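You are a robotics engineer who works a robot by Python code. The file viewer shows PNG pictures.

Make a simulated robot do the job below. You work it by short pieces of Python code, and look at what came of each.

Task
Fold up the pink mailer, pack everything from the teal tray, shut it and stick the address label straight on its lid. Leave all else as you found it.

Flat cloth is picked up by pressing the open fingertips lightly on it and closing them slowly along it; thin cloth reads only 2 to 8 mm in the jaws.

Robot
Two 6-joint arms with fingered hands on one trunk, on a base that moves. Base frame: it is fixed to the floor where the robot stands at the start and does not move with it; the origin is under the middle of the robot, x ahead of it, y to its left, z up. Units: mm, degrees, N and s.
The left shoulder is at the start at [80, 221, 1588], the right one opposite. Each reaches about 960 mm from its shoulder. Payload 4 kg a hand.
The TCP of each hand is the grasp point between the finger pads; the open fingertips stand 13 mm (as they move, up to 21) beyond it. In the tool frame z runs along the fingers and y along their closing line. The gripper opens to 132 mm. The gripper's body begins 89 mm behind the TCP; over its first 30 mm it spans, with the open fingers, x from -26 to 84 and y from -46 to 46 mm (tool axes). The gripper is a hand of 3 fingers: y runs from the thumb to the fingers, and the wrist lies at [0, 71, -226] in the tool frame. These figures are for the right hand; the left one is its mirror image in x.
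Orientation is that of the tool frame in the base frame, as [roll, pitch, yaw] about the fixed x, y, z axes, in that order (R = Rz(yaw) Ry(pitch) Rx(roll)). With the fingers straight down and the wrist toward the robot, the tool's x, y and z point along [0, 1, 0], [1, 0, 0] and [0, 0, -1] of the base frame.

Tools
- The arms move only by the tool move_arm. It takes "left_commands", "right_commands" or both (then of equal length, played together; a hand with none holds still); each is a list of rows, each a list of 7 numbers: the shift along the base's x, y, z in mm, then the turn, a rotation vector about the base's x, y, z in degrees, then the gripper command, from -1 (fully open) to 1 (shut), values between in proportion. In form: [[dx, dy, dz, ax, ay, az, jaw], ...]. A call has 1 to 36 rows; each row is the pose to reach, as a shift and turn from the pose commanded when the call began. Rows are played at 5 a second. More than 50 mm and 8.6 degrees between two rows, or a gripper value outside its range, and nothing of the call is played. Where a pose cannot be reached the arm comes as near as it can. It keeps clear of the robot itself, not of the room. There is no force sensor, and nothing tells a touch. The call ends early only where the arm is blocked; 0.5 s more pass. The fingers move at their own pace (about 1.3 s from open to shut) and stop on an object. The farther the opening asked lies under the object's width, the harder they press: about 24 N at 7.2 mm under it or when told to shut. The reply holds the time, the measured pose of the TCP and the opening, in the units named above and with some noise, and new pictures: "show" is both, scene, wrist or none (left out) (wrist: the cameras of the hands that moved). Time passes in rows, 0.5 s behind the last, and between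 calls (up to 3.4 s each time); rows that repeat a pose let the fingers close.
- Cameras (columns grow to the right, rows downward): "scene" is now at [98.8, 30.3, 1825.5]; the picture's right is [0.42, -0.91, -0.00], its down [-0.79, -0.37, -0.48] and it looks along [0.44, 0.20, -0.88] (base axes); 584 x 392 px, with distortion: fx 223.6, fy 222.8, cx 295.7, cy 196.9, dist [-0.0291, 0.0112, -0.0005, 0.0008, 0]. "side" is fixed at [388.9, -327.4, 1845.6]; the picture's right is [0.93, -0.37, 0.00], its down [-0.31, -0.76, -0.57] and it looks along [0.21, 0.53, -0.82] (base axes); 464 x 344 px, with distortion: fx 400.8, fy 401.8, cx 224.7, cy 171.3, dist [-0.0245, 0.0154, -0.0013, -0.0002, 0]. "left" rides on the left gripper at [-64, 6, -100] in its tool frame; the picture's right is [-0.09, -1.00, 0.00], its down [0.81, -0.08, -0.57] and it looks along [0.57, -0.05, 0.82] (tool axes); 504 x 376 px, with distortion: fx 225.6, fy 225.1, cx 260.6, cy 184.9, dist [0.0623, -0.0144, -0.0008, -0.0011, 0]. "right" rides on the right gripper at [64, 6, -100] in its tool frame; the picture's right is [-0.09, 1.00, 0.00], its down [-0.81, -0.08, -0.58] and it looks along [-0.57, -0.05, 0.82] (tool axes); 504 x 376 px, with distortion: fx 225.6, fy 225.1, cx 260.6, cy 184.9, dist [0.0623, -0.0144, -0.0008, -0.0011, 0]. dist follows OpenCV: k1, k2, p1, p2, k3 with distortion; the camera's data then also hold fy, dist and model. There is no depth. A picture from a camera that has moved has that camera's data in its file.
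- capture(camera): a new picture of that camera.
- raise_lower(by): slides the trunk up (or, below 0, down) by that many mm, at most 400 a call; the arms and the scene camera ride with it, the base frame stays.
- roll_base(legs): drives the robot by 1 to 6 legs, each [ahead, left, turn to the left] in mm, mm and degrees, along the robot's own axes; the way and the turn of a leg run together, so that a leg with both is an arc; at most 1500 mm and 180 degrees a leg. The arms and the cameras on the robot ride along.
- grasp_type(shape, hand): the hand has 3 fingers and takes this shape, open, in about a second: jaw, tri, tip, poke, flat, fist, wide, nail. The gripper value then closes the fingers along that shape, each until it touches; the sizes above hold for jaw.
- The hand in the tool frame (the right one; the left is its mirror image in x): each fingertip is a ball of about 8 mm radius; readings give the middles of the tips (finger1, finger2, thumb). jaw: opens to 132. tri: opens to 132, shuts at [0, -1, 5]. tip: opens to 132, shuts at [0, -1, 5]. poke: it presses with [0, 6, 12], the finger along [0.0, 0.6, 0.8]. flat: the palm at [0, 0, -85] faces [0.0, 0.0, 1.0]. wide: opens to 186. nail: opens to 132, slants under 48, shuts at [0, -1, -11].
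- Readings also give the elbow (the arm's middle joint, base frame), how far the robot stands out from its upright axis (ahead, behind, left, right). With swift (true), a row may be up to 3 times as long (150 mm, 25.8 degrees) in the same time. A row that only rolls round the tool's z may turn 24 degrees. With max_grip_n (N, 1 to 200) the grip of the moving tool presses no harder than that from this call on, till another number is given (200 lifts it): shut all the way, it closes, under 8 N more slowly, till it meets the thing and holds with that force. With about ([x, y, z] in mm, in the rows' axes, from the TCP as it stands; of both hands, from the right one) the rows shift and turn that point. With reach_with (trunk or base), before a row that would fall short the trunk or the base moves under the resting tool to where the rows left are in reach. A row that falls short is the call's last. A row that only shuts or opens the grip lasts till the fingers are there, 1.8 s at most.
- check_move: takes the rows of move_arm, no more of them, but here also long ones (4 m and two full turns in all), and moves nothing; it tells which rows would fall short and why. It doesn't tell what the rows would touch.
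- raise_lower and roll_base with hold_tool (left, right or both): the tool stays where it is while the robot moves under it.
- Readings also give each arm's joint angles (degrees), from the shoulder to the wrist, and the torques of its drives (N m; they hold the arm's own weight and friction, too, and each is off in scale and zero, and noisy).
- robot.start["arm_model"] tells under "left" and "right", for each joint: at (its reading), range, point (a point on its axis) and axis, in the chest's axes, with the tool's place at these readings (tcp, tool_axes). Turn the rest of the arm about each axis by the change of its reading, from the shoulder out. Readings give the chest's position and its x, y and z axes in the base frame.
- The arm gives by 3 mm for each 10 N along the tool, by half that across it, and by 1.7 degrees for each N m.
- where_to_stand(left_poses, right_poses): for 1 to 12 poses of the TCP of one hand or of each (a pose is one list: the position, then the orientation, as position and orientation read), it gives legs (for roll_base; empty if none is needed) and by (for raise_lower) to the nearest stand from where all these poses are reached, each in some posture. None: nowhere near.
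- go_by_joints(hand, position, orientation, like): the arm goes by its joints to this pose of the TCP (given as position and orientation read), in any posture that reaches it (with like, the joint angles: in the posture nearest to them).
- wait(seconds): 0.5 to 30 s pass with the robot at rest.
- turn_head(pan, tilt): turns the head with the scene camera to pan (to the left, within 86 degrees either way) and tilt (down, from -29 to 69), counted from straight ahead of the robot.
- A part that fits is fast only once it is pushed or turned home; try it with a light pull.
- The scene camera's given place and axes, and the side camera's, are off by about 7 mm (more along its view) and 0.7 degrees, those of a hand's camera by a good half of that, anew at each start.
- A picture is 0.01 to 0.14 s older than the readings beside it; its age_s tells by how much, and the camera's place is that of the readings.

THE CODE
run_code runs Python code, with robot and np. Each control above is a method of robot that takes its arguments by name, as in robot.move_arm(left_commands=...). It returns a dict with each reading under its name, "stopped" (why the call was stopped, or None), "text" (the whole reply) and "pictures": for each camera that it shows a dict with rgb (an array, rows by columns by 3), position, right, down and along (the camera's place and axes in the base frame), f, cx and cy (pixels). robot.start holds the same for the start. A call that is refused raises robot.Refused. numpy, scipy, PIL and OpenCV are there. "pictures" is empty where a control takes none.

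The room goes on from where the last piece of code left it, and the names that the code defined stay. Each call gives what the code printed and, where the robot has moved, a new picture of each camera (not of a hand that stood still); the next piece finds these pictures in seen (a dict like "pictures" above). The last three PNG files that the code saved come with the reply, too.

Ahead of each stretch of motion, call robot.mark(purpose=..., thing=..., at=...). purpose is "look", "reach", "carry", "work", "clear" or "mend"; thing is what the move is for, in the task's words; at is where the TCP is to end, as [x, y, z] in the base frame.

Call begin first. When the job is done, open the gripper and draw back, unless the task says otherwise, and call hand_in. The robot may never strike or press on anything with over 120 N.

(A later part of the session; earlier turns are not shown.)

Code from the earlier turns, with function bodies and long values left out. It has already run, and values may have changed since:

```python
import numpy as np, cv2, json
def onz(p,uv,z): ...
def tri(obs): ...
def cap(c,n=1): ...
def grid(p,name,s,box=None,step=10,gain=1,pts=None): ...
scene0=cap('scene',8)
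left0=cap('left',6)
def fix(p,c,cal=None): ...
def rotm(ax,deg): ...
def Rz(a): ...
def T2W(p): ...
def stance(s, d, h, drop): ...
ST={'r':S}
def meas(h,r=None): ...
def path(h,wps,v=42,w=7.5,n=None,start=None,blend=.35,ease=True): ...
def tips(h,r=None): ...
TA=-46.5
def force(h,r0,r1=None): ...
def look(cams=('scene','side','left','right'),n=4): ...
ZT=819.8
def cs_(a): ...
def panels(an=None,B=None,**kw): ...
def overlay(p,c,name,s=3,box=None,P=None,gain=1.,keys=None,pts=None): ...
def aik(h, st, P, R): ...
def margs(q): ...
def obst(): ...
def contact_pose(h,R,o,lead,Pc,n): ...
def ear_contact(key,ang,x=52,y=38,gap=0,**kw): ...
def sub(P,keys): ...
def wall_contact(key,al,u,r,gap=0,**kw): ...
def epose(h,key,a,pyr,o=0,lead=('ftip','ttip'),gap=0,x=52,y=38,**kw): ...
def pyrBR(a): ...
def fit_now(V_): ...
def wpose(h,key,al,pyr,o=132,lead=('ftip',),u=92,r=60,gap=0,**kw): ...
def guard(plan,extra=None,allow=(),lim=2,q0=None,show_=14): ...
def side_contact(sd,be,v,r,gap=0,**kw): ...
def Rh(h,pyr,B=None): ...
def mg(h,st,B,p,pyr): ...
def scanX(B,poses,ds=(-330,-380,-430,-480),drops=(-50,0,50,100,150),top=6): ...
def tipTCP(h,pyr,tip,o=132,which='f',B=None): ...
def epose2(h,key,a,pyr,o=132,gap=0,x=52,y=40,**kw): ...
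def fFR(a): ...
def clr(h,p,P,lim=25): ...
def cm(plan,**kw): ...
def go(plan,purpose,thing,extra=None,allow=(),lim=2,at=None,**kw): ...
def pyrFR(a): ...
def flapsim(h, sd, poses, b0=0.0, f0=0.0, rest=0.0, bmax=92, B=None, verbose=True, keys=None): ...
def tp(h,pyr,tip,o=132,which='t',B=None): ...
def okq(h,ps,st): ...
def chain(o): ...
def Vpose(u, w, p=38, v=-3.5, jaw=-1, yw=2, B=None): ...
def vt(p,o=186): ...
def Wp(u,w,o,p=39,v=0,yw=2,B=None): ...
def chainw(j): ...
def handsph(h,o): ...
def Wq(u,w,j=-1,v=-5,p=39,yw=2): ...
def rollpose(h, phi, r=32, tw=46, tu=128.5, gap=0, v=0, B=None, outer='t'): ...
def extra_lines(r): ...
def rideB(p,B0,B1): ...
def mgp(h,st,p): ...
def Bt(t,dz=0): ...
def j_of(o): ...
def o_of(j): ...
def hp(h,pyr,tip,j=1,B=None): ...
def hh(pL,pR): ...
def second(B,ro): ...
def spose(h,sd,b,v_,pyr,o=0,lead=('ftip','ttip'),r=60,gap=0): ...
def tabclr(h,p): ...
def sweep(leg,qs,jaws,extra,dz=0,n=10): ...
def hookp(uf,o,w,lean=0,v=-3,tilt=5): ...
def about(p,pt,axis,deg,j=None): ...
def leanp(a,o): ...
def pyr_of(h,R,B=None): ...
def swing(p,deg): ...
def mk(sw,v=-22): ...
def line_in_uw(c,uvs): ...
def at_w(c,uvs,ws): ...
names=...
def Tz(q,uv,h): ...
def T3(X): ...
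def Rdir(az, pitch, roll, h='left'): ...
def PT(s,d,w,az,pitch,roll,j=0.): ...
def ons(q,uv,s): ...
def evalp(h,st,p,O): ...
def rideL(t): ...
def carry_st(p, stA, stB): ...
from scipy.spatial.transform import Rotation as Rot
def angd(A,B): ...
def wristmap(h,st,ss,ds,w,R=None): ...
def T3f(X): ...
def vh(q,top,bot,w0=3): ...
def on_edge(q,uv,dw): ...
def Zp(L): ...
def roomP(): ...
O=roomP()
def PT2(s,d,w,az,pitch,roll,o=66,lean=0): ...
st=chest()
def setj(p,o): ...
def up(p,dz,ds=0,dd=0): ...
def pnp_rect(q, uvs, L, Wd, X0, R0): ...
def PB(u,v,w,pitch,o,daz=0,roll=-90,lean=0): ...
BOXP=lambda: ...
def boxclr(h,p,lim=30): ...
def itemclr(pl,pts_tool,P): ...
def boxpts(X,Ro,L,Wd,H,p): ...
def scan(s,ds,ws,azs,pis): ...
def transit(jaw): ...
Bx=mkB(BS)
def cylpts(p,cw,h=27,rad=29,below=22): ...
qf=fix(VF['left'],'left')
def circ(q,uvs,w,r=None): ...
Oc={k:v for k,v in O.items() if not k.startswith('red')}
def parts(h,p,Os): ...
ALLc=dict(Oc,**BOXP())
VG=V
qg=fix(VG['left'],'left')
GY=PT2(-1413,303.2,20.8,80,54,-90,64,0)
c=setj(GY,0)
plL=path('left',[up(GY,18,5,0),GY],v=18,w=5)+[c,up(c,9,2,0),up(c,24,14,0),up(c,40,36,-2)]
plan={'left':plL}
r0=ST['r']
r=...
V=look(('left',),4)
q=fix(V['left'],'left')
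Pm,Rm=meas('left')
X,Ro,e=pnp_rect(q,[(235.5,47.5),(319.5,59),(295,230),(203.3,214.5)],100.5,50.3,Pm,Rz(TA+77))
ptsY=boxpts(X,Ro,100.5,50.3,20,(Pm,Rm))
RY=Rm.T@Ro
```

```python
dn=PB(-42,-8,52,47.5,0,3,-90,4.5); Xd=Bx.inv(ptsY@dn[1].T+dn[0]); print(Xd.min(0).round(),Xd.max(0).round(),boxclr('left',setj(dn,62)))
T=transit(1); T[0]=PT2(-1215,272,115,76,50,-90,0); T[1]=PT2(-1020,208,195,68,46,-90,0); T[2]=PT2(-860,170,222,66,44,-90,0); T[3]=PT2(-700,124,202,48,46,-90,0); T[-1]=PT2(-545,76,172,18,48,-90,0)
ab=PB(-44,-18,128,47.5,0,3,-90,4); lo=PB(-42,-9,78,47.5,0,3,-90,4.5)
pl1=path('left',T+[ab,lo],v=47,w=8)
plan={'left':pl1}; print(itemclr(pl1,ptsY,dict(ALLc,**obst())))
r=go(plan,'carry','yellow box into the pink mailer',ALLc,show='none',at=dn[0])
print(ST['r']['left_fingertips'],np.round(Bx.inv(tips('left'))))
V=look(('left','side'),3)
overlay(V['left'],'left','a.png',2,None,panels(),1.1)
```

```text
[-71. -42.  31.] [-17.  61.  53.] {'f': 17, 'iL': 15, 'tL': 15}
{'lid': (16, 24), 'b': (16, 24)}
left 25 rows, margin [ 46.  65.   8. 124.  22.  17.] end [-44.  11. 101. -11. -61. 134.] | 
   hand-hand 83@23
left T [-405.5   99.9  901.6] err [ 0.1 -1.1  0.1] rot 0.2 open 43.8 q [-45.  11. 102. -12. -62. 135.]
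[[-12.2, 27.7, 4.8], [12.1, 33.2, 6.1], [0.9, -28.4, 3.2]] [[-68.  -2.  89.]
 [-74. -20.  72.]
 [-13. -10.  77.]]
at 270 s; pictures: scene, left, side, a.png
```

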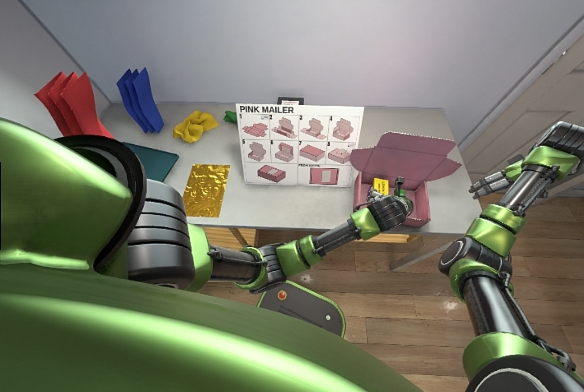

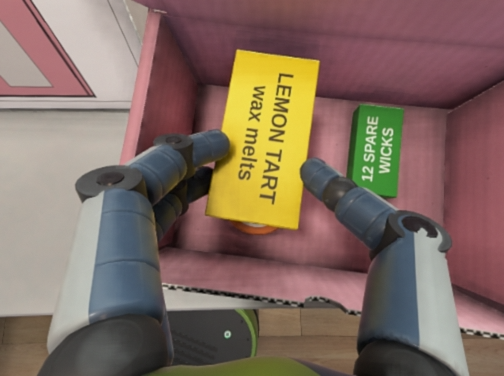

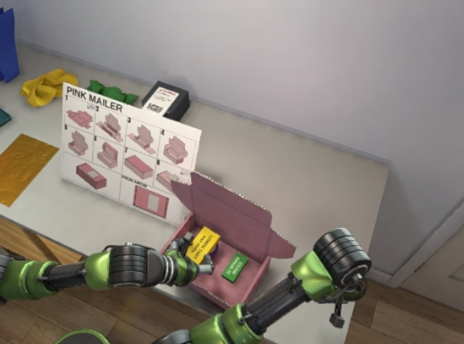

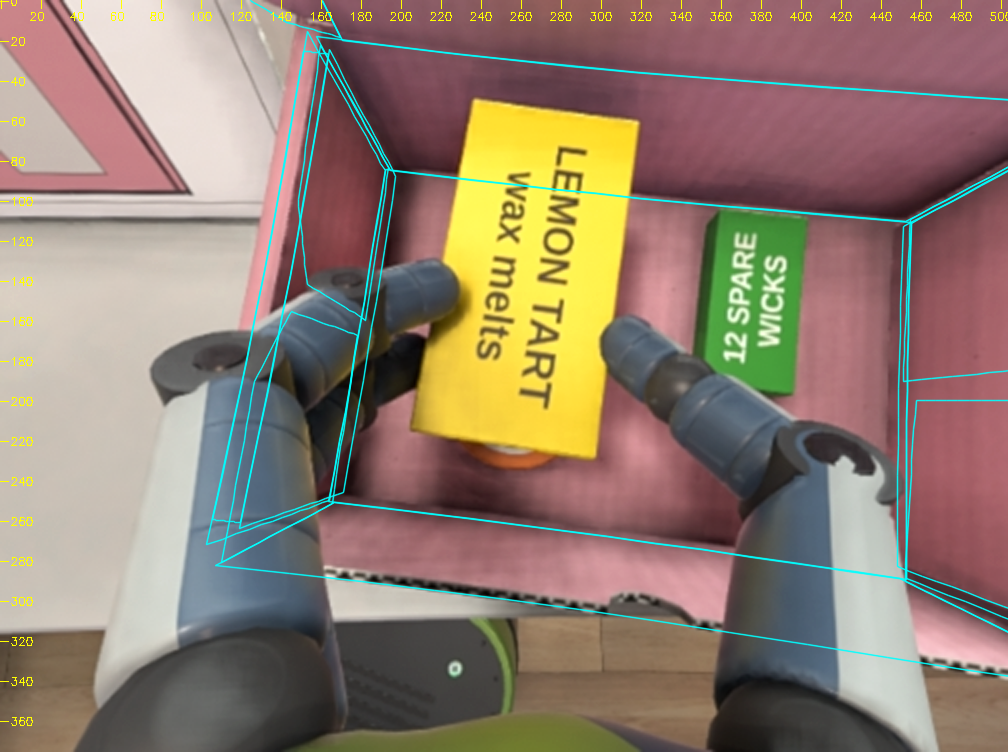

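```python
dn=PB(-43,-8,52,47.5,0,3,-90,4.5)
plan={'left':path('left',[dn],v=16)+[setj(dn,62)]}
r=go(plan,'carry','yellow box into the pink mailer',ALLc,show='none',at=dn[0])
V=look(('left',),2); grid(V['left'],'a.png',2,(0,0,504,376),20,1.1)
GB=PT2(-1483.5,223.5,19.5,85,60,-90,54); print(evalp('left',st,GB,Oc)); preB=PT2(-1415,262,72,92,48,-90,56); print(evalp('left',st,preB,O))
ab=PB(-46,-24,126,48,62,3,-90,3); lo=PB(-43,-14,82,47.5,62,3,-90,4.5)
T=[setj(p,58) for p in transit(0)[::-1]]; T[0]=PT2(-545,88,168,17,50,-90,60); T[-1]=PT2(-1190,255,135,78,46,-90,56)
plan={'left':path('left',[lo,ab]+T+[PT2(-1330,275,92,88,46,-90,56),preB],v=48,w=8)}
print(len(plan['left']))
r=go(plan,'reach','blue ring box on the teal tray',ALLc,show='none',at=GB[0])
V=look(n=4); VH=V
grid(V['left'],'b.png',2,(0,0,504,376),20,1.3)
```

```text
left 5 rows, margin [ 63.  76.  46. 153.  55.  37.] end [-44.  10.  98. -11. -57. 135.] | 
   hand-hand 85@0
left T [-408.5  101.7  873.8] err [-0.9  0.9 -1.7] rot 0.2 open 61.6 q [-45.  10.  99. -12. -58. 136.]
(31, 74, 'beakers/arm')
(43, -9, 'red2a/flink')
25
left 25 rows, margin [ 43.  65.   8. 129.  25.  19.] end [ 64.  30.  70.   2. -46. 123.] | 
   hand-hand 84@0
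left T [-1413.9   261.2   894.9] err [-2.2  1.  -0.6] rot 0.1 open 55.9 q [ 64.  30.  72.   2. -46. 123.]
at 278 s; pictures: scene, left, side, a.png, b.png
```

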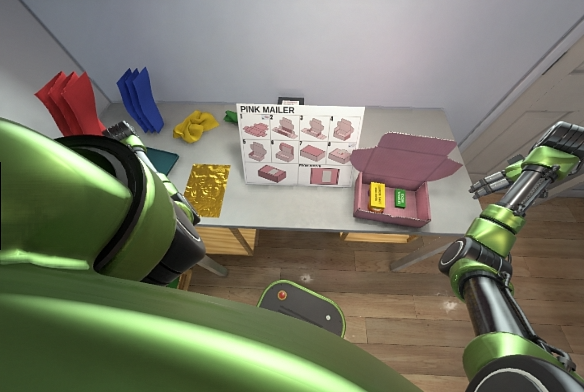

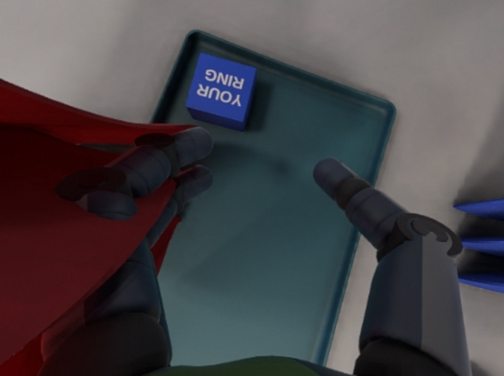

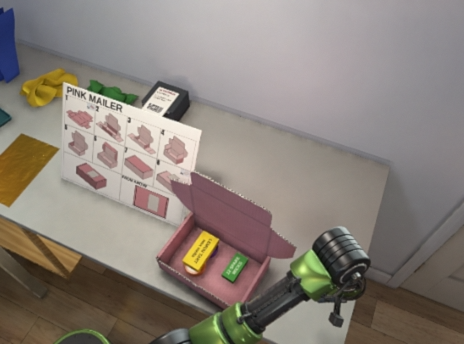

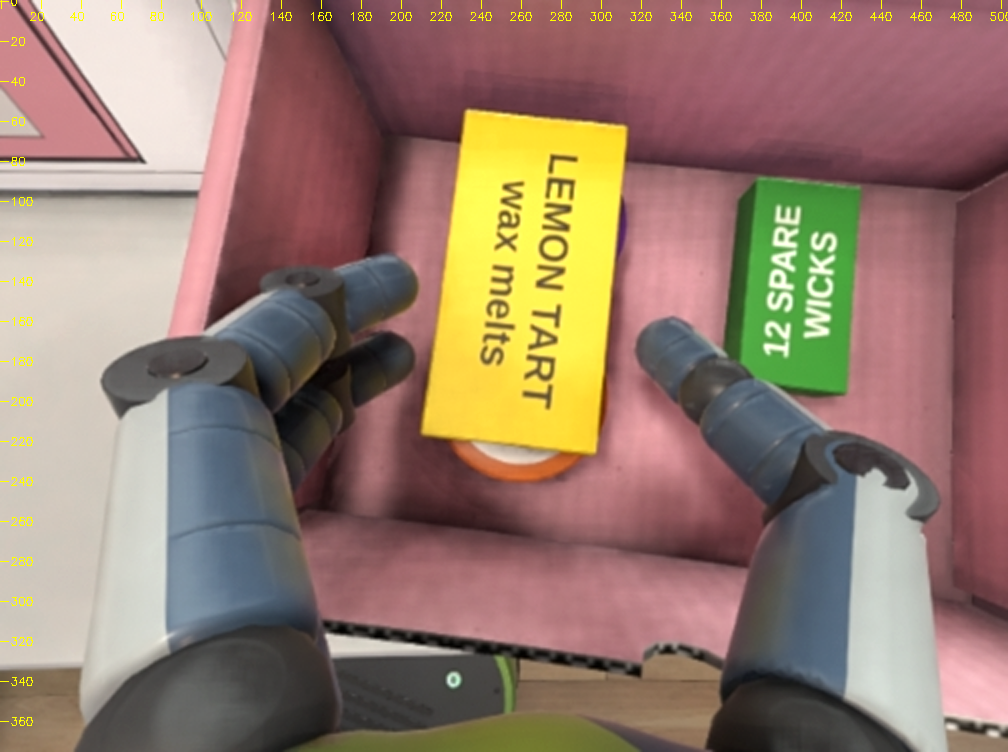

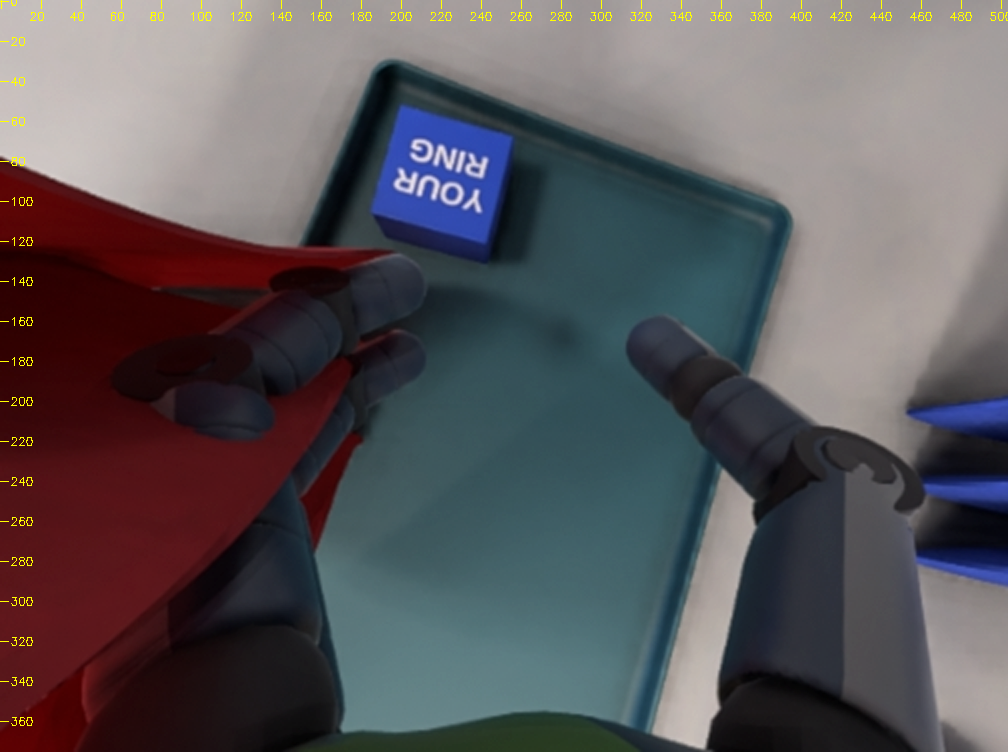

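```python
qh=fix(VH['left'],'left'); P4=np.array([T3f(onz(qh,[uv],ZT+26)[0])[:2] for uv in [(199.5,51.5),(256,67.5),(244,121),(185.7,105)]]); print(P4,P4.mean(0))
cb=P4.mean(0)
GB=PT2(cb[0]+3.5,cb[1]-1.5,20,86,60,-90,55); c=setj(GB,0)
plL=path('left',[up(GB,34,14,6),GB],v=20,w=5)+[c,up(c,9,2,3),up(c,22,16,16),up(c,36,46,34)]
plan={'left':plL}
r0=ST['r']
r=go(plan,'reach','blue ring box on the teal tray',Oc,allow=[('left','table','ftip'),('left','table','ttip')],show='none',at=GB[0],max_grip_n=22)
print(r['left_fingertips'],[T3f(t) for t in tips('left')],force('left',r0)[0])
V=look(('left',),4)
grid(V['left'],'a.png',2,(0,0,504,376),20,1.3)
```

```text
[[-1512.6   204. ]
 [-1506.7   248.8]
 [-1462.2   244.2]
 [-1468.5   199.2]] [-1487.5   224.1]
left 11 rows, margin [ 32.  84.  48. 137.  61.  51.] end [ 70.  37.  62.  20. -54. 112.] | table/flink 10@7
   hand-hand 408@0
left T [-1437.3   255.    878.9] err [-2.2  0.3 -1.2] rot 0.2 open 39.9 q [ 71.  37.  62.  20. -55. 111.]
[[-11.5, 27.9, 4.8], [11.5, 28.1, 5.1], [0.6, -25.4, 2.5]] [array([-1451.5,   228. ,    60.8]), array([-1431.8,   226.4,    49. ]), array([-1436.3,   280.4,    56.6])] [-6.5  6.5 -4. ]
at 282 s; pictures: scene, left, side, a.png
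```

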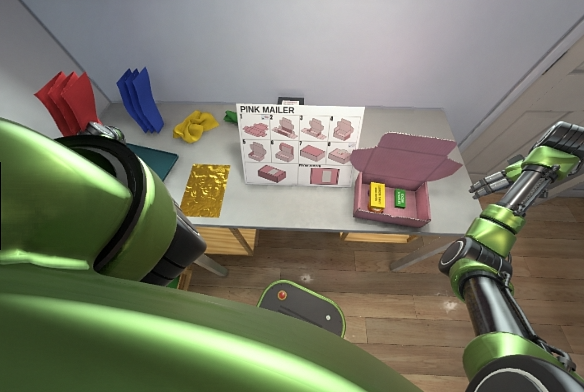

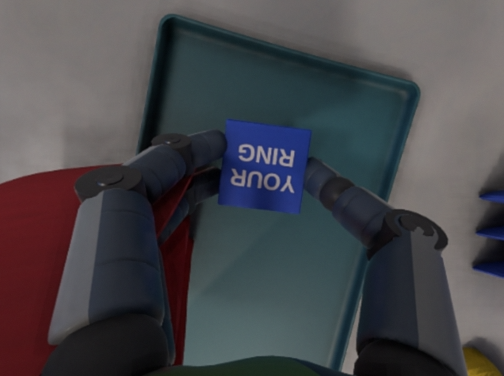

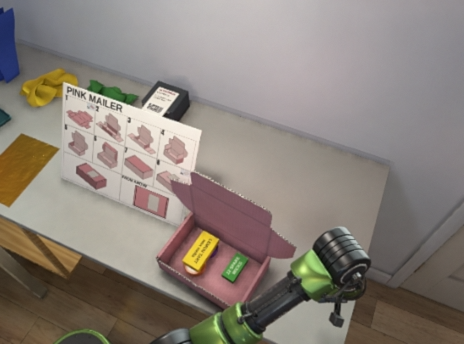

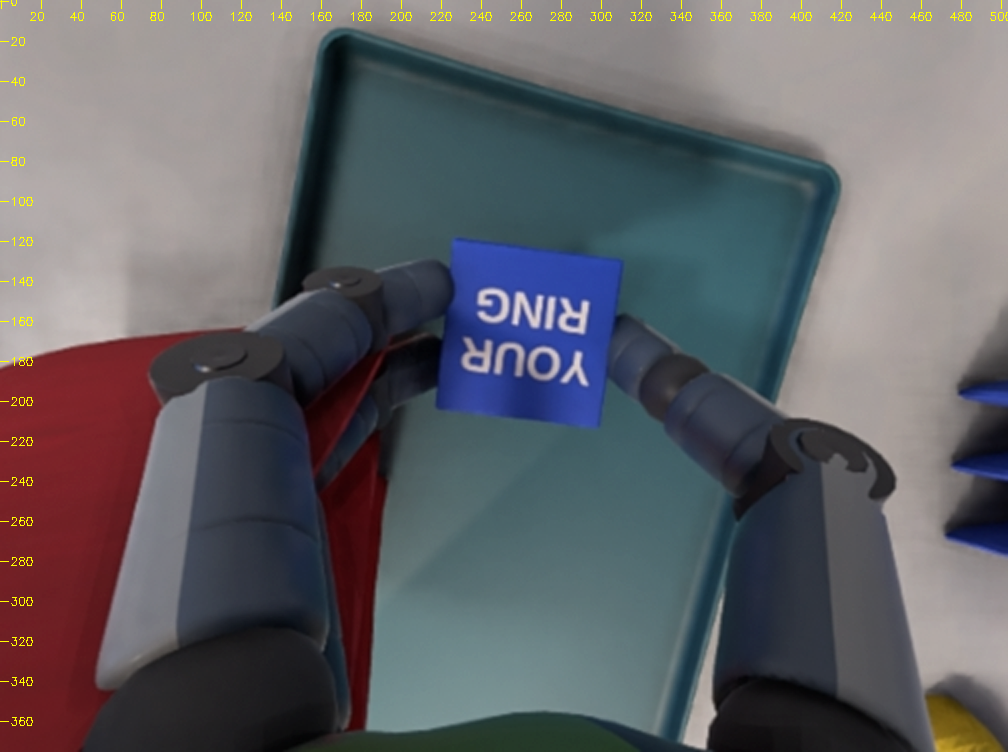

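```python
q=fix(V['left'],'left'); Pm,Rm=meas('left')
X,Ro,e=pnp_rect(q,[(226,118.5),(311,130),(299,213.5),(217.5,203)],45,45,Pm,Rz(TA+86))
print(T3f(X),e,np.round(Rot.from_matrix(Rz(TA).T@Ro).as_euler('ZXY',degrees=True),1))
ptsB=boxpts(X,Ro,45,45,23,(Pm,Rm))
dn=PB(46,-35,23,71,0); Xd=Bx.inv(ptsB@dn[1].T+dn[0]); print(Xd.min(0).round(),Xd.max(0).round(),boxclr('left',setj(dn,53)),mgp('left',st,dn))
T=transit(1); T[0]=PT2(-1200,255,118,74,52,-90,0)
ab=PB(34,-28,118,66,0); lo=PB(46,-35,62,71,0)
pl1=path('left',[PT2(-1340,275,78,84,54,-90,0)]+T+[ab,lo],v=48,w=8)
plan={'left':pl1}; print(itemclr(pl1,ptsB,dict(ALLc,**obst())))
r=go(plan,'carry','blue ring box into the pink mailer',ALLc,show='none',at=dn[0])
print(ST['r']['left_fingertips'],np.round(Bx.inv(tips('left'))))
V=look(n=3)
overlay(V['left'],'left','a.png',2,None,panels(),1.1)
grid(V['scene'],'b.png',7,(90,110,200,200),10,1.3)
```

```text
[-1440.    254.9    61. ] 0.3895303022918597 [83.4  0.6 -2.6]
[ 22. -61.   1.] [ 70. -11.  34.] {'f': 4, 'iR': 7, 'tR': 7} (33, [-43, 24, 81, 9, -62, 139])
{'f': (20, 26)}
left 27 rows, margin [ 39.  65.   8. 129.  24.  19.] end [-43.  25.  85.   9. -68. 140.] | 
   hand-hand 65@24
left T [-322.1   62.5  887.1] err [-0.7 -1.9  0.6] rot 0.3 open 37.1 q [-43.  25.  87.   8. -68. 140.]
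[[-11.3, 22.5, 4.3], [11.5, 28.1, 5.1], [0.6, -25.4, 2.5]] [[ 25. -26.  67.]
 [ 19. -48.  59.]
 [ 73. -38.  65.]]
at 288 s; pictures: scene, left, side, a.png, b.png
```

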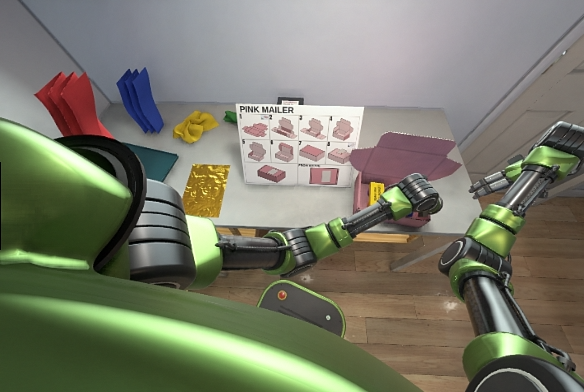

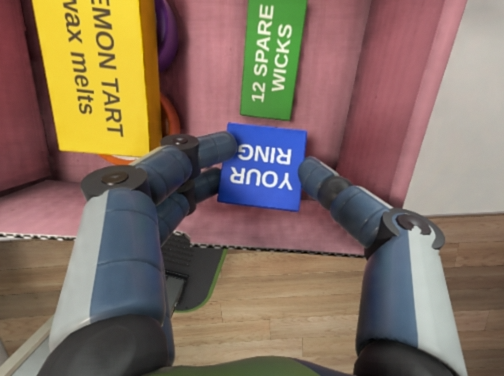

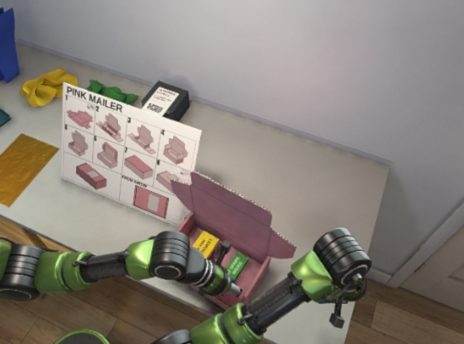

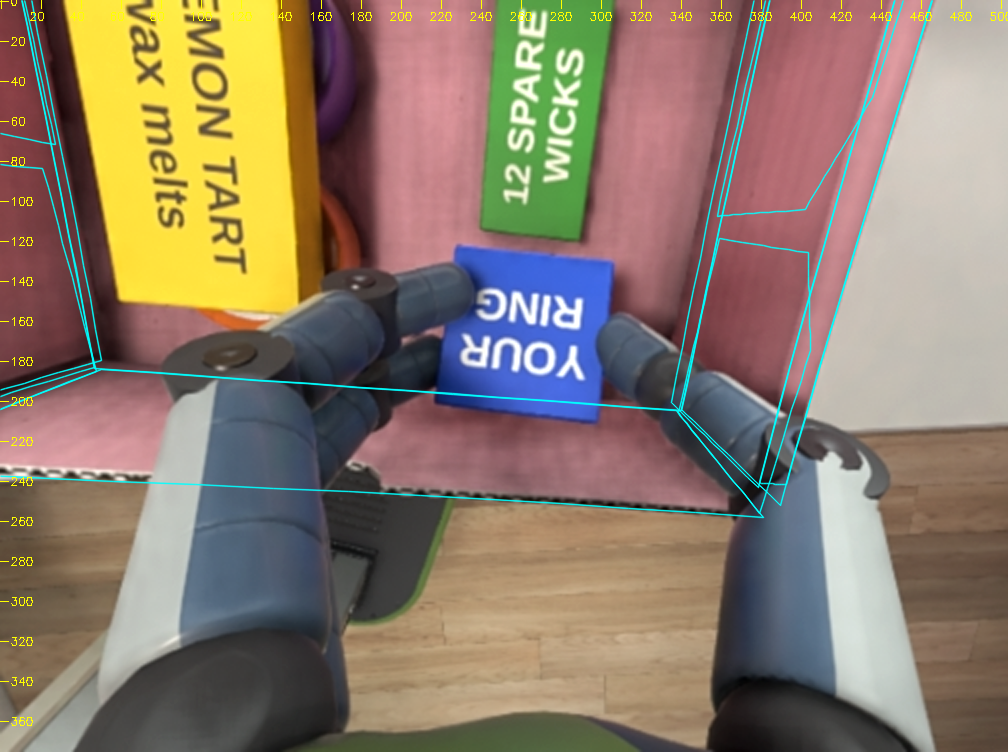

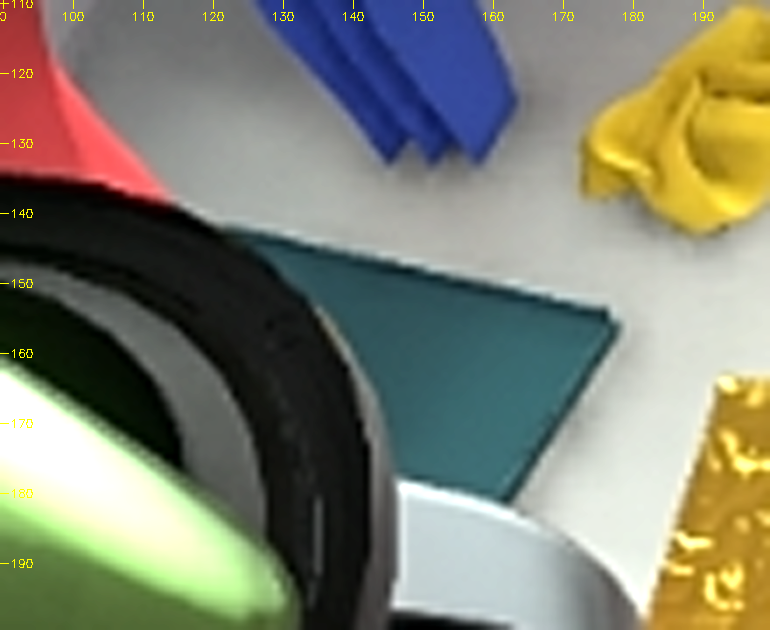

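```python
q=fix(V['left'],'left'); Pm,Rm=meas('left')
X,Ro,e=pnp_rect(q,[(227.5,121.5),(306.5,130),(298,210),(217.3,201)],45,45,Pm,Rz(TA-8))
print(np.round(Bx.inv(X)),e,np.round(Rot.from_matrix(Bx.R.T@Ro).as_euler('ZXY',degrees=True),1))
print('green',[np.round(Bx.inv(onz(q,[uv],ZT+19)[0])) for uv in [(239.5,114.5),(289.5,120)]],'front top',[np.round(Bx.inv(onz(q,[uv],ZT+73)[0])) for uv in [(20,234),(250,247),(350,252)]])
ptsB=boxpts(X,Ro,45,45,23,(Pm,Rm))
for w,pi in ((27,72),(26,73)):
    dn=PB(47,-32,w,pi,0); Xd=Bx.inv(ptsB@dn[1].T+dn[0]); print(Xd.min(0).round(),Xd.max(0).round(),boxclr('left',setj(dn,53)))
```

```text
[ 45. -35.  62.] 0.337938831995757 [ -2.5 -19.3  -5.2]
green [array([28., -9., 19.]), array([64., -9., 19.])] front top [array([-76., -80.,  73.]), array([ 42., -81.,  73.]), array([ 99., -80.,  73.])]
[ 22. -60.  -5.] [70. -9. 36.] {'f': 10, 'iR': 6, 'tR': 6}
[ 22. -60.  -6.] [70. -9. 35.] {'f': 10, 'iR': 6, 'tR': 6}
at 288 s; pictures: none, as the robot has not moved
```

```python
dn=PB(47,-29,29,68,0); Xd=Bx.inv(ptsB@dn[1].T+dn[0]); print(Xd.min(0).round(),Xd.max(0).round(),boxclr('left',setj(dn,54)))
plan={'left':path('left',[PB(47,-31,38,69,0),dn],v=16)+[setj(dn,54)]}
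r=go(plan,'carry','blue ring box into the pink mailer',ALLc,show='none',at=dn[0])
V=look(n=3); overlay(V['left'],'left','a.png',2,None,panels(),1.1)
```

```text
[ 22. -56.  -2.] [70. -6. 37.] {'f': 9, 'iR': 6, 'tR': 6}
left 5 rows, margin [ 64.  90.  62. 155.  48.  33.] end [-43.  24.  82.   7. -61. 138.] | f/flink 10@3, iR/tlink 7@4, tR/tlink 7@4
   hand-hand 68@3
left T [-322.4   68.2  853. ] err [-2.  -0.3 -0.4] rot 0.4 open 53.2 q [-44.  23.  83.   7. -61. 139.]
at 291 s; pictures: scene, left, side, a.png
```

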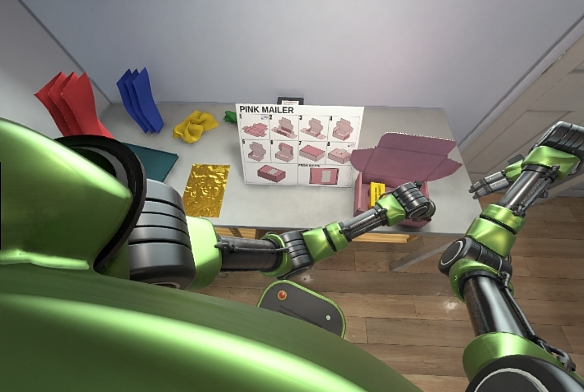

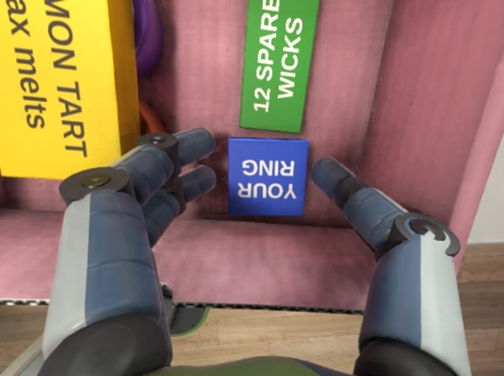

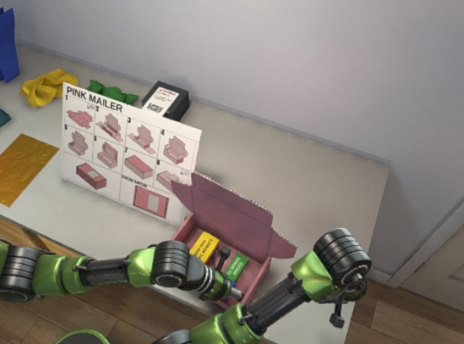

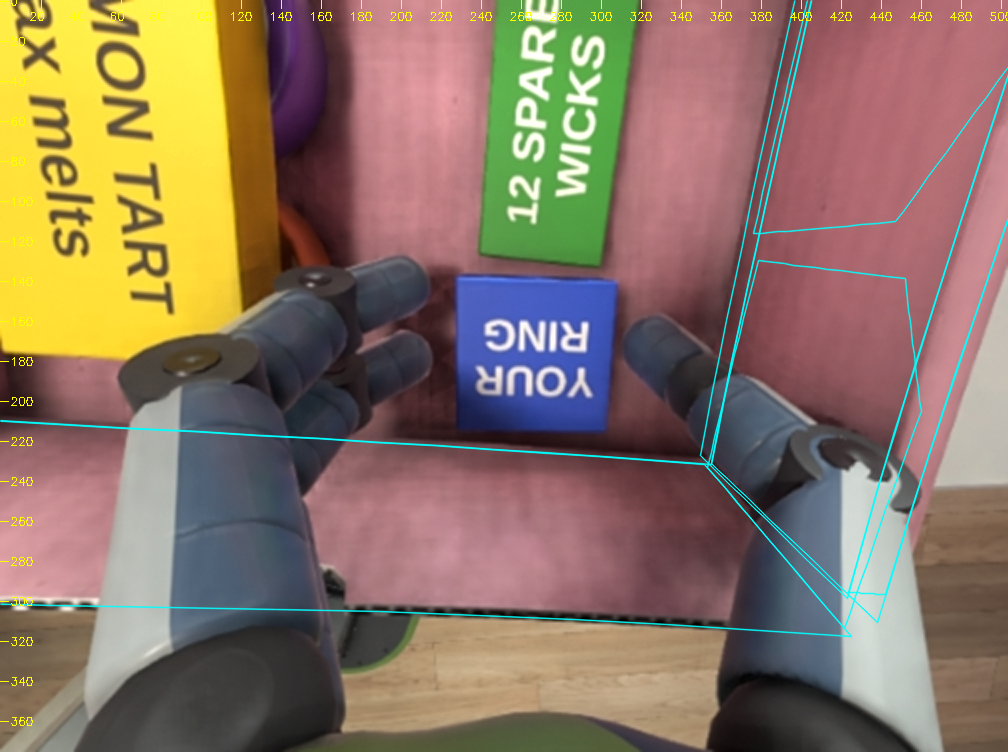

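```python
Vs=cap('side',24); grid(Vs,'a.png',14,(130,72,205,128),5,1.0)
grid(scene0,'b.png',16,(205,145,250,190),5,1.0)
for k in names:
    v=globals()[k]
    if not isinstance(v,dict): continue
    items=[(k,v)] if 'rgb' in v else [(k+'.'+c,x) for c,x in v.items() if isinstance(x,dict) and 'rgb' in x]
    for n,p in items:
        c=T2W([-753,500,ZT+70]); d=(c-np.array(p['position'])); z=d@np.array(p['along']); x=d@np.array(p['right'])/z*p['f']+p['cx']; y=d@np.array(p['down'])/z*p['f']+p['cy']
        if z>0 and 0<x<p['rgb'].shape[1] and 0<y<p['rgb'].shape[0] and p['rgb'].shape[1]==504: print(n,T3(p['position']),round(x),round(y))
```

```text
seen.right [-75.  26. 243.] 435 280
left0 [-759.  383.  272.] 155 118
tl [-731. -349. -920.] 129 159
left1 [-641.   47.  258.] 377 167
left2 [-267. -166.  108.] 221 160
V.right [-75.  26. 243.] 435 280
V1.right [  30. -125.   53.] 274 68
Vb.right [109. 105.  46.] 245 153
Vc.right [109. 110.  44.] 254 147
V2.right [127.  32. 112.] 425 57
VR1.right [102. -28. 163.] 302 132
at 291 s; pictures: a.png, b.png
```

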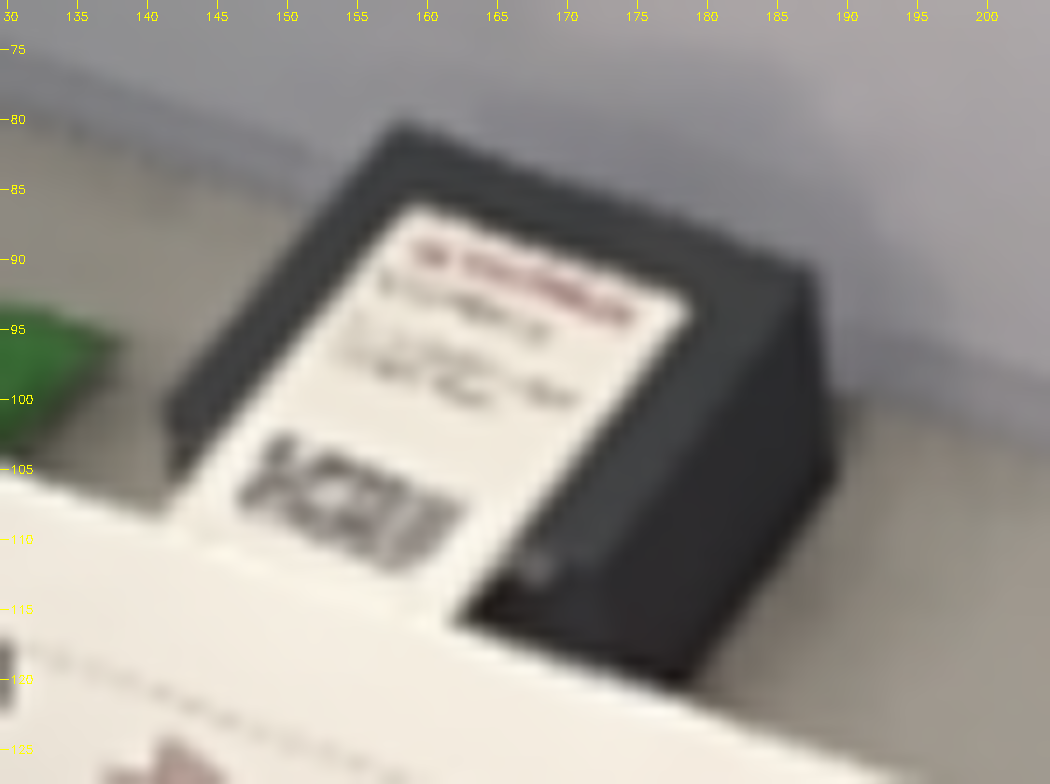

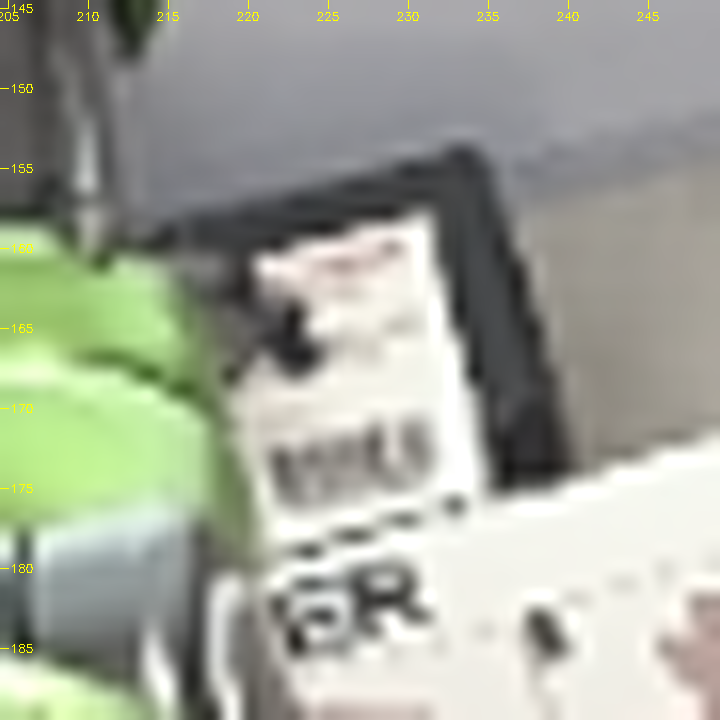

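```python
grid(left0,'a.png',2,(0,0,504,376),20,1.2)
grid(left0,'b.png',6,(70,40,230,190),10,1.3)
```

```text
at 291 s; pictures: a.png, b.png
```

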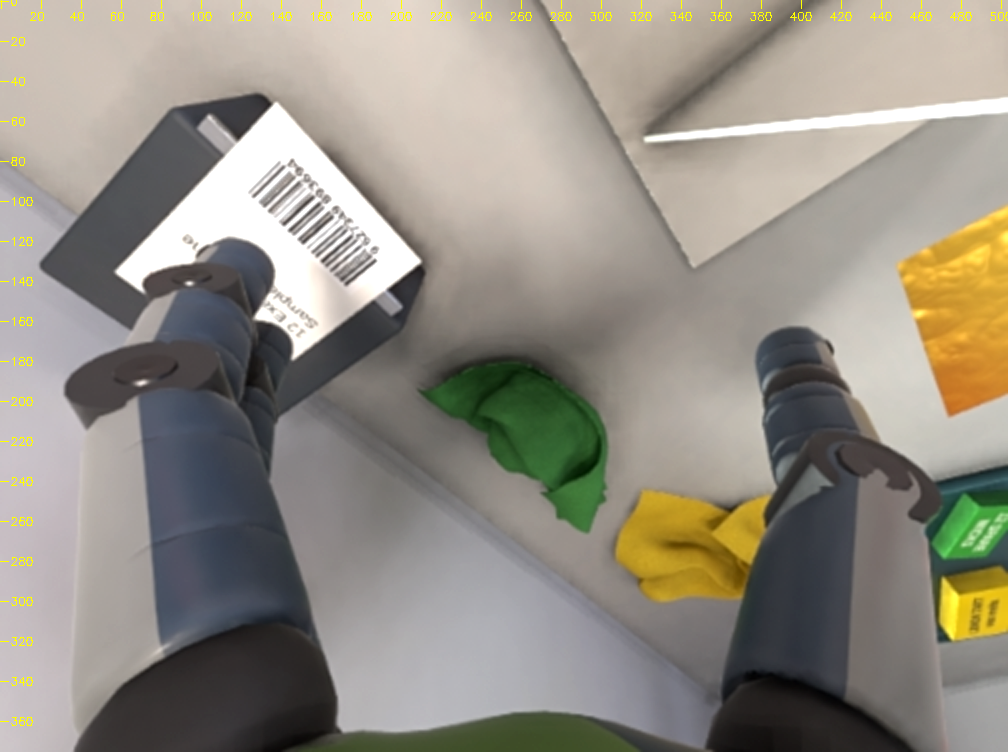

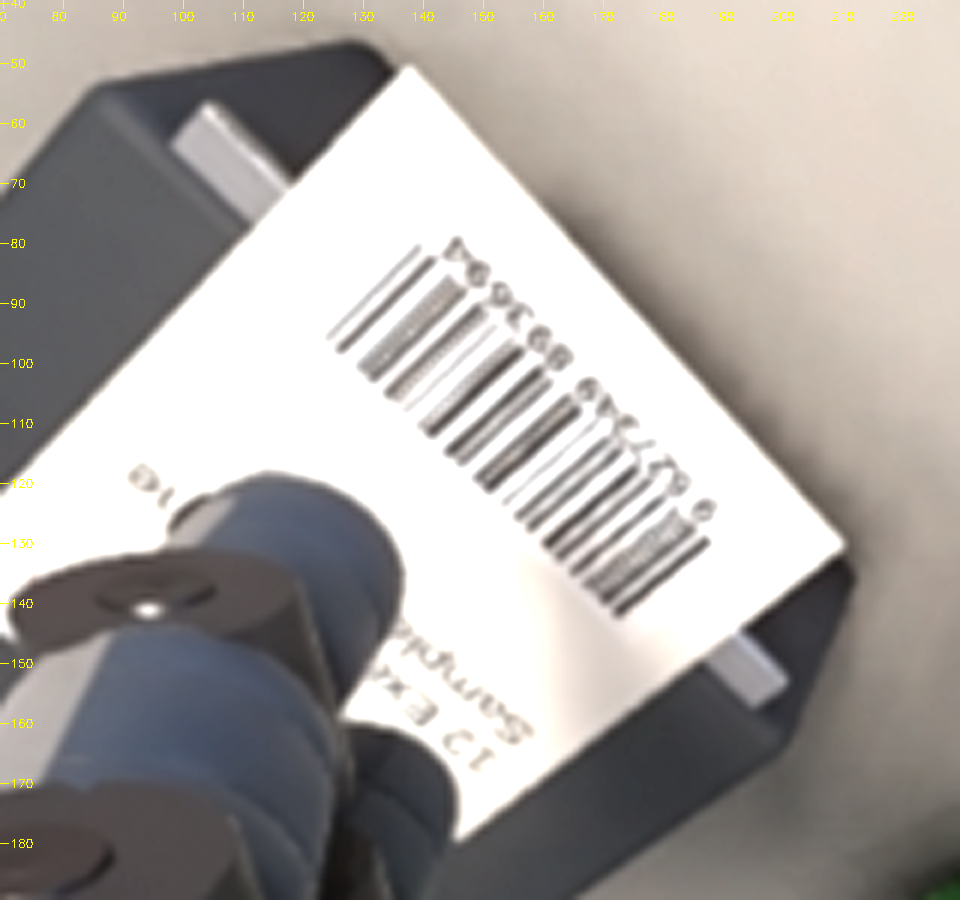

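```python
q0=fix(left0,'left'); qs=fix(Vs,'side'); qs0=fix(scene0,'scene')
for n,o in [('lab BR',[(q0,(57,135)),(qs,(178.8,93.3))]),('pr BR top',[(q0,(20,133)),(qs,(187.5,90.5))]),('pr FL top',[(q0,(201,163)),(qs,(141,100))]),('bar R',[(q0,(104,56.5)),(qs,(168,112))])]:
    X,e=tri(o); print(n,T3f(X),np.round(e,1))
for w in (70,73,76):
    print(w,'label',[T3f(onz(q0,[uv],ZT+w)[0])[:2] for uv in [(57,135),(137.7,50.3),(210.5,130.3),(146,179.5)]],'side',[T3f(onz(qs,[uv],ZT+w)[0])[:2] for uv in [(178.8,93.3),(158.7,85.8)]])
print('top front',[T3f(onz(q0,[uv],ZT+72)[0])[:2] for uv in [(86,53.5),(201,163),(98,63.5),(104,56.5),(195,157.5),(200.5,153)]],'foot',[T3f(onz(q0,[uv],ZT)[0])[:2] for uv in [(130,46),(212,135)]])
print('card foot',[T3f(onz(q0,[uv],ZT)[0])[:2] for uv in [(346,133),(270,0),(463,61),(322,69)]])
```

```text
lab BR [-711.9  581.1   75.7] [0.1 0.1]
pr BR top [-691.8  605.    75. ] [0.2 0.2]
pr FL top [-809.9  501.2   76.8] [0.7 0.7]
bar R [-703.1  490.3   76.9] [0.8 0.8]
70 label [array([-710.6,  586.5]), array([-714.4,  468.9]), array([-792.9,  471.1]), array([-790.1,  565.8])] side [array([-715.1,  586.1]), array([-794.2,  590. ])]
73 label [array([-711.3,  583.6]), array([-715.1,  467.7]), array([-792.4,  469.8]), array([-789.6,  563.1])] side [array([-713.4,  583.5]), array([-792.3,  587.3])]
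76 label [array([-711.9,  580.6]), array([-715.7,  466.4]), array([-791.9,  468.6]), array([-789.1,  560.5])] side [array([-711.7,  580.9]), array([-790.3,  584.7])]
top front [array([-693.2,  500.7]), array([-811.4,  503.2]), array([-701.9,  500. ]), array([-702.1,  491.9]), array([-803.3,  503.3]), array([-803.2,  495.2])] foot [array([-693.2,  500.6]), array([-810.6,  503.7])]
card foot [array([-914.9,  367.1]), array([-751.1,  366.4]), array([-917.5,  238.4]), array([-831.2,  355.7])]
at 291 s; pictures: none, as the robot has not moved
```

```python
HV,HW=75.5,75.0
def lidpt(u,h,r,al):   # h along the lid from its hinge, r out of its inner face, al: tilt from upright
    co,si=cs_(al); return np.array([u,HV-h*si-r*co,HW+h*co-r*si])
def Rb(az,pitch,roll,B=None):
    B=B or Bx; return B.R@Rz(TA).T@Rdir(az,pitch,roll)
def Pb(pt,R,o,B=None): return ((B or Bx).p(pt)-R@np.array([0,0,5.]),R,j_of(o))
def tuckpose(gam,pitch,roll,u=0,r=45,o=0,al=0,az=0):
    return Pb(lidpt(u,149+r*cs_(gam)[0],r*cs_(gam)[1],al),Rb(az,pitch,roll),o)
def wingpose(h,th,al,az,pitch,roll,r=44,hh_=88,o=0):
    g=-1 if h=='left' else 1
    return Pb(lidpt(g*(110+r*cs_(th)[0]),hh_,r*cs_(th)[1],al),Rb(g*az,pitch,g*roll),o)
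def ev(h,st,ps):
    q,ok=aik(h,st,np.array([p[0] for p in ps]),np.array([p[1] for p in ps])); m=margs(q); return [int(a) if b else -99 for a,b in zip(m,ok)],q.round().astype(int)
cands=[(-705,-375,-22,250),(-705,-375,-22,150),(-790,-340,-24,300),(-600,-400,-20,200),(-500,-420,-12,200),(-420,-430,-8,200),(-420,-430,-8,100),(-420,-480,-8,300)]
for s_ in cands:
    st_=stance(*s_); print(s_)
    for h in ('left','right'):
        for ro in (0,180): print('  tuck',h,ro,ev(h,st_,[tuckpose(g_,p_,ro) for g_,p_ in [(0,72),(30,52),(60,32),(90,10),(110,-4)]])[0],end='')
        print()
        for ro in (90,-90): print('  wing',h,ro,ev(h,st_,[wingpose(h,t_,a_,z_,p_,ro) for t_,a_,z_,p_ in [(0,0,65,28),(45,0,40,28),(97,0,10,28),(97,25,10,14),(97,47,10,2)]])[0],end='')
        print()
```

```text
(-705, -375, -22, 250)
  tuck left 0 [-99, -99, -99, 16, 30]  tuck left 180 [-99, -99, 49, 44, 26]
  wing left 90 [11, 29, 28, 32, 11]  wing left -90 [29, 27, 12, 14, 14]
  tuck right 0 [-41, -31, -11, 16, 21]  tuck right 180 [-5, -3, 4, 6, -8]
  wing right 90 [-99, -11, 16, 21, 21]  wing right -90 [1, 27, 26, 29, 40]
(-705, -375, -22, 150)
  tuck left 0 [-99, -99, 8, 28, 40]  tuck left 180 [-99, 45, 49, 39, -99]
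  wing left 90 [16, 42, 41, 49, 9]  wing left -90 [42, 40, 17, 17, 15]
  tuck right 0 [-30, -18, 5, 27, 35]  tuck right 180 [-3, 0, 28, -4, -10]
  wing right 90 [-99, -5, 22, 24, 22]  wing right -90 [-1, 13, 39, 46, 4]
(-790, -340, -24, 300)
  tuck left 0 [-99, -99, -99, -99, -99]  tuck left 180 [-99, -99, -99, -99, -99]
  wing left 90 [17, 27, 31, 34, 22]  wing left -90 [27, 30, 4, 7, 7]
  tuck right 0 [-45, -37, -19, 13, 17]  tuck right 180 [0, 2, 14, 24, 10]
  wing right 90 [-99, -17, 6, 10, 11]  wing right -90 [-1, 23, 25, 27, 36]
(-600, -400, -20, 200)
  tuck left 0 [-25, -18, -2, 21, 37]  tuck left 180 [24, 35, 41, 42, 23]
  wing left 90 [1, 28, 26, 32, 38]  wing left -90 [32, 25, 22, 24, 23]
  tuck right 0 [-35, -24, -2, 22, 29]  tuck right 180 [-1, 1, 23, 9, -4]
  wing right 90 [-15, -1, 30, 36, 36]  wing right -90 [4, 36, 30, 34, 46]
(-500, -420, -12, 200)
  tuck left 0 [-30, -22, -3, 25, 38]  tuck left 180 [16, 26, 33, 40, 19]
  wing left 90 [-6, 17, 26, 32, 43]  wing left -90 [29, 26, 32, 37, 38]
  tuck right 0 [-34, -24, -3, 24, 30]  tuck right 180 [6, 14, 25, 31, 9]
  wing right 90 [-14, 5, 30, 35, 47]  wing right -90 [14, 30, 28, 33, 45]
(-420, -430, -8, 200)
  tuck left 0 [-34, -24, -4, 25, 31]  tuck left 180 [10, 19, 26, 36, 13]
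  wing left 90 [-12, 8, 27, 32, 44]  wing left -90 [18, 27, 28, 33, 46]
  tuck right 0 [-31, -22, -3, 27, 35]  tuck right 180 [13, 23, 30, 38, 16]
  wing right 90 [-9, 13, 27, 32, 44]  wing right -90 [23, 27, 30, 36, 46]
(-420, -430, -8, 100)
  tuck left 0 [-22, -10, 12, 38, 47]  tuck left 180 [16, 32, 40, 25, 10]
  wing left 90 [-5, 14, 42, 48, 50]  wing left -90 [1, 42, 43, 50, 50]
  tuck right 0 [-20, -8, 12, 41, 51]  tuck right 180 [20, 37, 44, 28, 12]
  wing right 90 [-2, 18, 43, 49, 51]  wing right -90 [6, 42, 46, 49, 44]
(-420, -480, -8, 300)
  tuck left 0 [-37, -31, -15, 14, 26]  tuck left 180 [4, 8, 23, 32, 17]
  wing left 90 [-14, 5, 23, 24, 32]  wing left -90 [29, 23, 23, 24, 32]
  tuck right 0 [-33, -29, -13, 14, 31]  tuck right 180 [8, 12, 28, 37, 20]
  wing right 90 [-10, 10, 23, 24, 32]  wing right -90 [35, 23, 26, 27, 36]
at 291 s; pictures: none, as the robot has not moved
```

```python
def cornerpose(al,gam,roll,u=0,e=35,rho=45,az=0,gapU=0,gapL=0):
    co,si=cs_(gam); U=lidpt(u,149-e,-9.5-gapU,al); Lw=lidpt(u,149+rho*co+(9.5+gapL)*si,rho*si-(9.5+gapL)*co,al); d=U-Lw
    pitch=np.degrees(np.arctan2(d[1],d[2])); R=Rb(0,pitch,roll); R=rotm(R[:,1],az)@R
    return Pb((U+Lw)/2,R,np.linalg.norm(d)-16.6),pitch
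for s_ in [(-705,-375,-22,250),(-705,-375,-22,170),(-790,-340,-24,300),(-600,-400,-20,200)]:
    st_=stance(*s_); print(s_)
    for h in ('left','right'):
        for ro in (0,180): print('  corner',h,ro,ev(h,st_,[cornerpose(a_,g_,ro,e=e_,rho=r_)[0] for a_,g_,e_,r_ in [(48,85,15,52),(55,105,25,48),(66,107,35,45),(76,102,35,40)]])[0],end='')
        print()
    print('  backstop L',[(az,pi,ro,ev('left',st_,[Pb([10,88,50],Rb(az,pi,ro),0)])[0][0]) for az,pi,ro in [(0,85,-90),(-90,60,90),(-90,75,90),(-90,60,0),(-90,60,-90),(-45,85,-90)]])
    print('  backstop R',[(az,pi,ro,ev('right',st_,[Pb([30,88,50],Rb(az,pi,ro),0)])[0][0]) for az,pi,ro in [(0,85,90),(0,85,-90),(90,60,-90),(90,75,0),(90,60,0),(90,75,-90),(0,85,180)]])
print([round(cornerpose(a_,g_,0,e=e_,rho=r_)[1]) for a_,g_,e_,r_ in [(48,85,15,52),(55,105,25,48),(66,107,35,45),(76,102,35,40)]])
def tuckside(gam,swing_,roll,u,r=42,mis=0,o=0,al=0):
    R=Rb(0,90-gam-al+mis,roll); R=rotm(Rb(0,90-gam-al+mis,0)[:,1],swing_)@R
    return Pb(lidpt(u,149+r*cs_(gam)[0],r*cs_(gam)[1],al),R,o)
for h,u in (('left',-70),('right',70)):
    for sw in (-60,-30,0,30,60):
        print(h,sw,[ev(h,st,[tuckside(g_,sw,ro,u,mis=m_) for g_,m_ in [(0,-20),(30,-10),(60,0),(90,10),(110,18)]])[0] for ro in (0,180)])
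```

```text
(-705, -375, -22, 250)
  corner left 0 [-99, -99, -4, 0]  corner left 180 [27, 35, 37, 38]
  corner right 0 [-38, -24, -17, -10]  corner right 180 [-2, 1, 4, 10]
  backstop L [(0, 85, -90, 44), (-90, 60, 90, 46), (-90, 75, 90, 44), (-90, 60, 0, 12), (-90, 60, -90, 11), (-45, 85, -90, 25)]
  backstop R [(0, 85, 90, 9), (0, 85, -90, 16), (90, 60, -90, 1), (90, 75, 0, 14), (90, 60, 0, 14), (90, 75, -90, 0), (0, 85, 180, 0)]
(-705, -375, -22, 170)
  corner left 0 [-6, 2, 7, 11]  corner left 180 [34, 39, 41, 41]
  corner right 0 [-25, -10, -3, 3]  corner right 180 [0, 6, 12, 26]
  backstop L [(0, 85, -90, 40), (-90, 60, 90, 49), (-90, 75, 90, 50), (-90, 60, 0, 23), (-90, 60, -90, -99), (-45, 85, -90, -99)]
  backstop R [(0, 85, 90, 19), (0, 85, -90, 26), (90, 60, -90, 10), (90, 75, 0, 25), (90, 60, 0, 28), (90, 75, -90, 5), (0, 85, 180, 1)]
(-790, -340, -24, 300)
  corner left 0 [-99, -99, -99, -99]  corner left 180 [-99, -99, -99, -99]
  corner right 0 [-44, -31, -25, -18]  corner right 180 [6, 10, 12, 14]
  backstop L [(0, 85, -90, -99), (-90, 60, 90, 54), (-90, 75, 90, -99), (-90, 60, 0, -99), (-90, 60, -90, -99), (-45, 85, -90, -99)]
  backstop R [(0, 85, 90, 0), (0, 85, -90, 15), (90, 60, -90, 5), (90, 75, 0, 11), (90, 60, 0, 10), (90, 75, -90, 5), (0, 85, 180, 8)]
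(-600, -400, -20, 200)
  corner left 0 [-18, -9, -3, 1]  corner left 180 [34, 41, 44, 45]
  corner right 0 [-29, -15, -8, -1]  corner right 180 [3, 12, 18, 28]
  backstop L [(0, 85, -90, 41), (-90, 60, 90, 34), (-90, 75, 90, 35), (-90, 60, 0, 13), (-90, 60, -90, 5), (-45, 85, -90, 18)]
  backstop R [(0, 85, 90, 20), (0, 85, -90, 16), (90, 60, -90, -4), (90, 75, 0, 17), (90, 60, 0, 19), (90, 75, -90, -7), (0, 85, 180, -3)]
[68, 55, 53, 49]
left -60 [[-5, 0, 10, 28, 30], [32, 14, 33, 20, 16]]
left -30 [[-18, -12, 3, 26, 29], [32, 25, 28, 32, 5]]
left 0 [[-27, -21, -6, 14, 28], [24, 33, 41, 46, 28]]
left 30 [[-99, -99, -99, -99, -99], [-99, -99, -99, -99, -99]]
left 60 [[-99, -99, -99, -99, -99], [-99, -99, -99, -99, -99]]
right -60 [[-25, -18, -7, 9, 22], [1, 7, 42, 40, 32]]
right -30 [[-32, -23, -5, 22, 25], [6, -6, 24, 35, 16]]
right 0 [[-38, -28, -7, 19, 23], [0, 4, 21, 31, 5]]
right 30 [[-36, -28, -11, 11, 27], [-4, 10, 35, 45, 29]]
right 60 [[-31, -27, -16, -1, 9], [-2, 17, 37, 27, 17]]
at 291 s; pictures: none, as the robot has not moved
```

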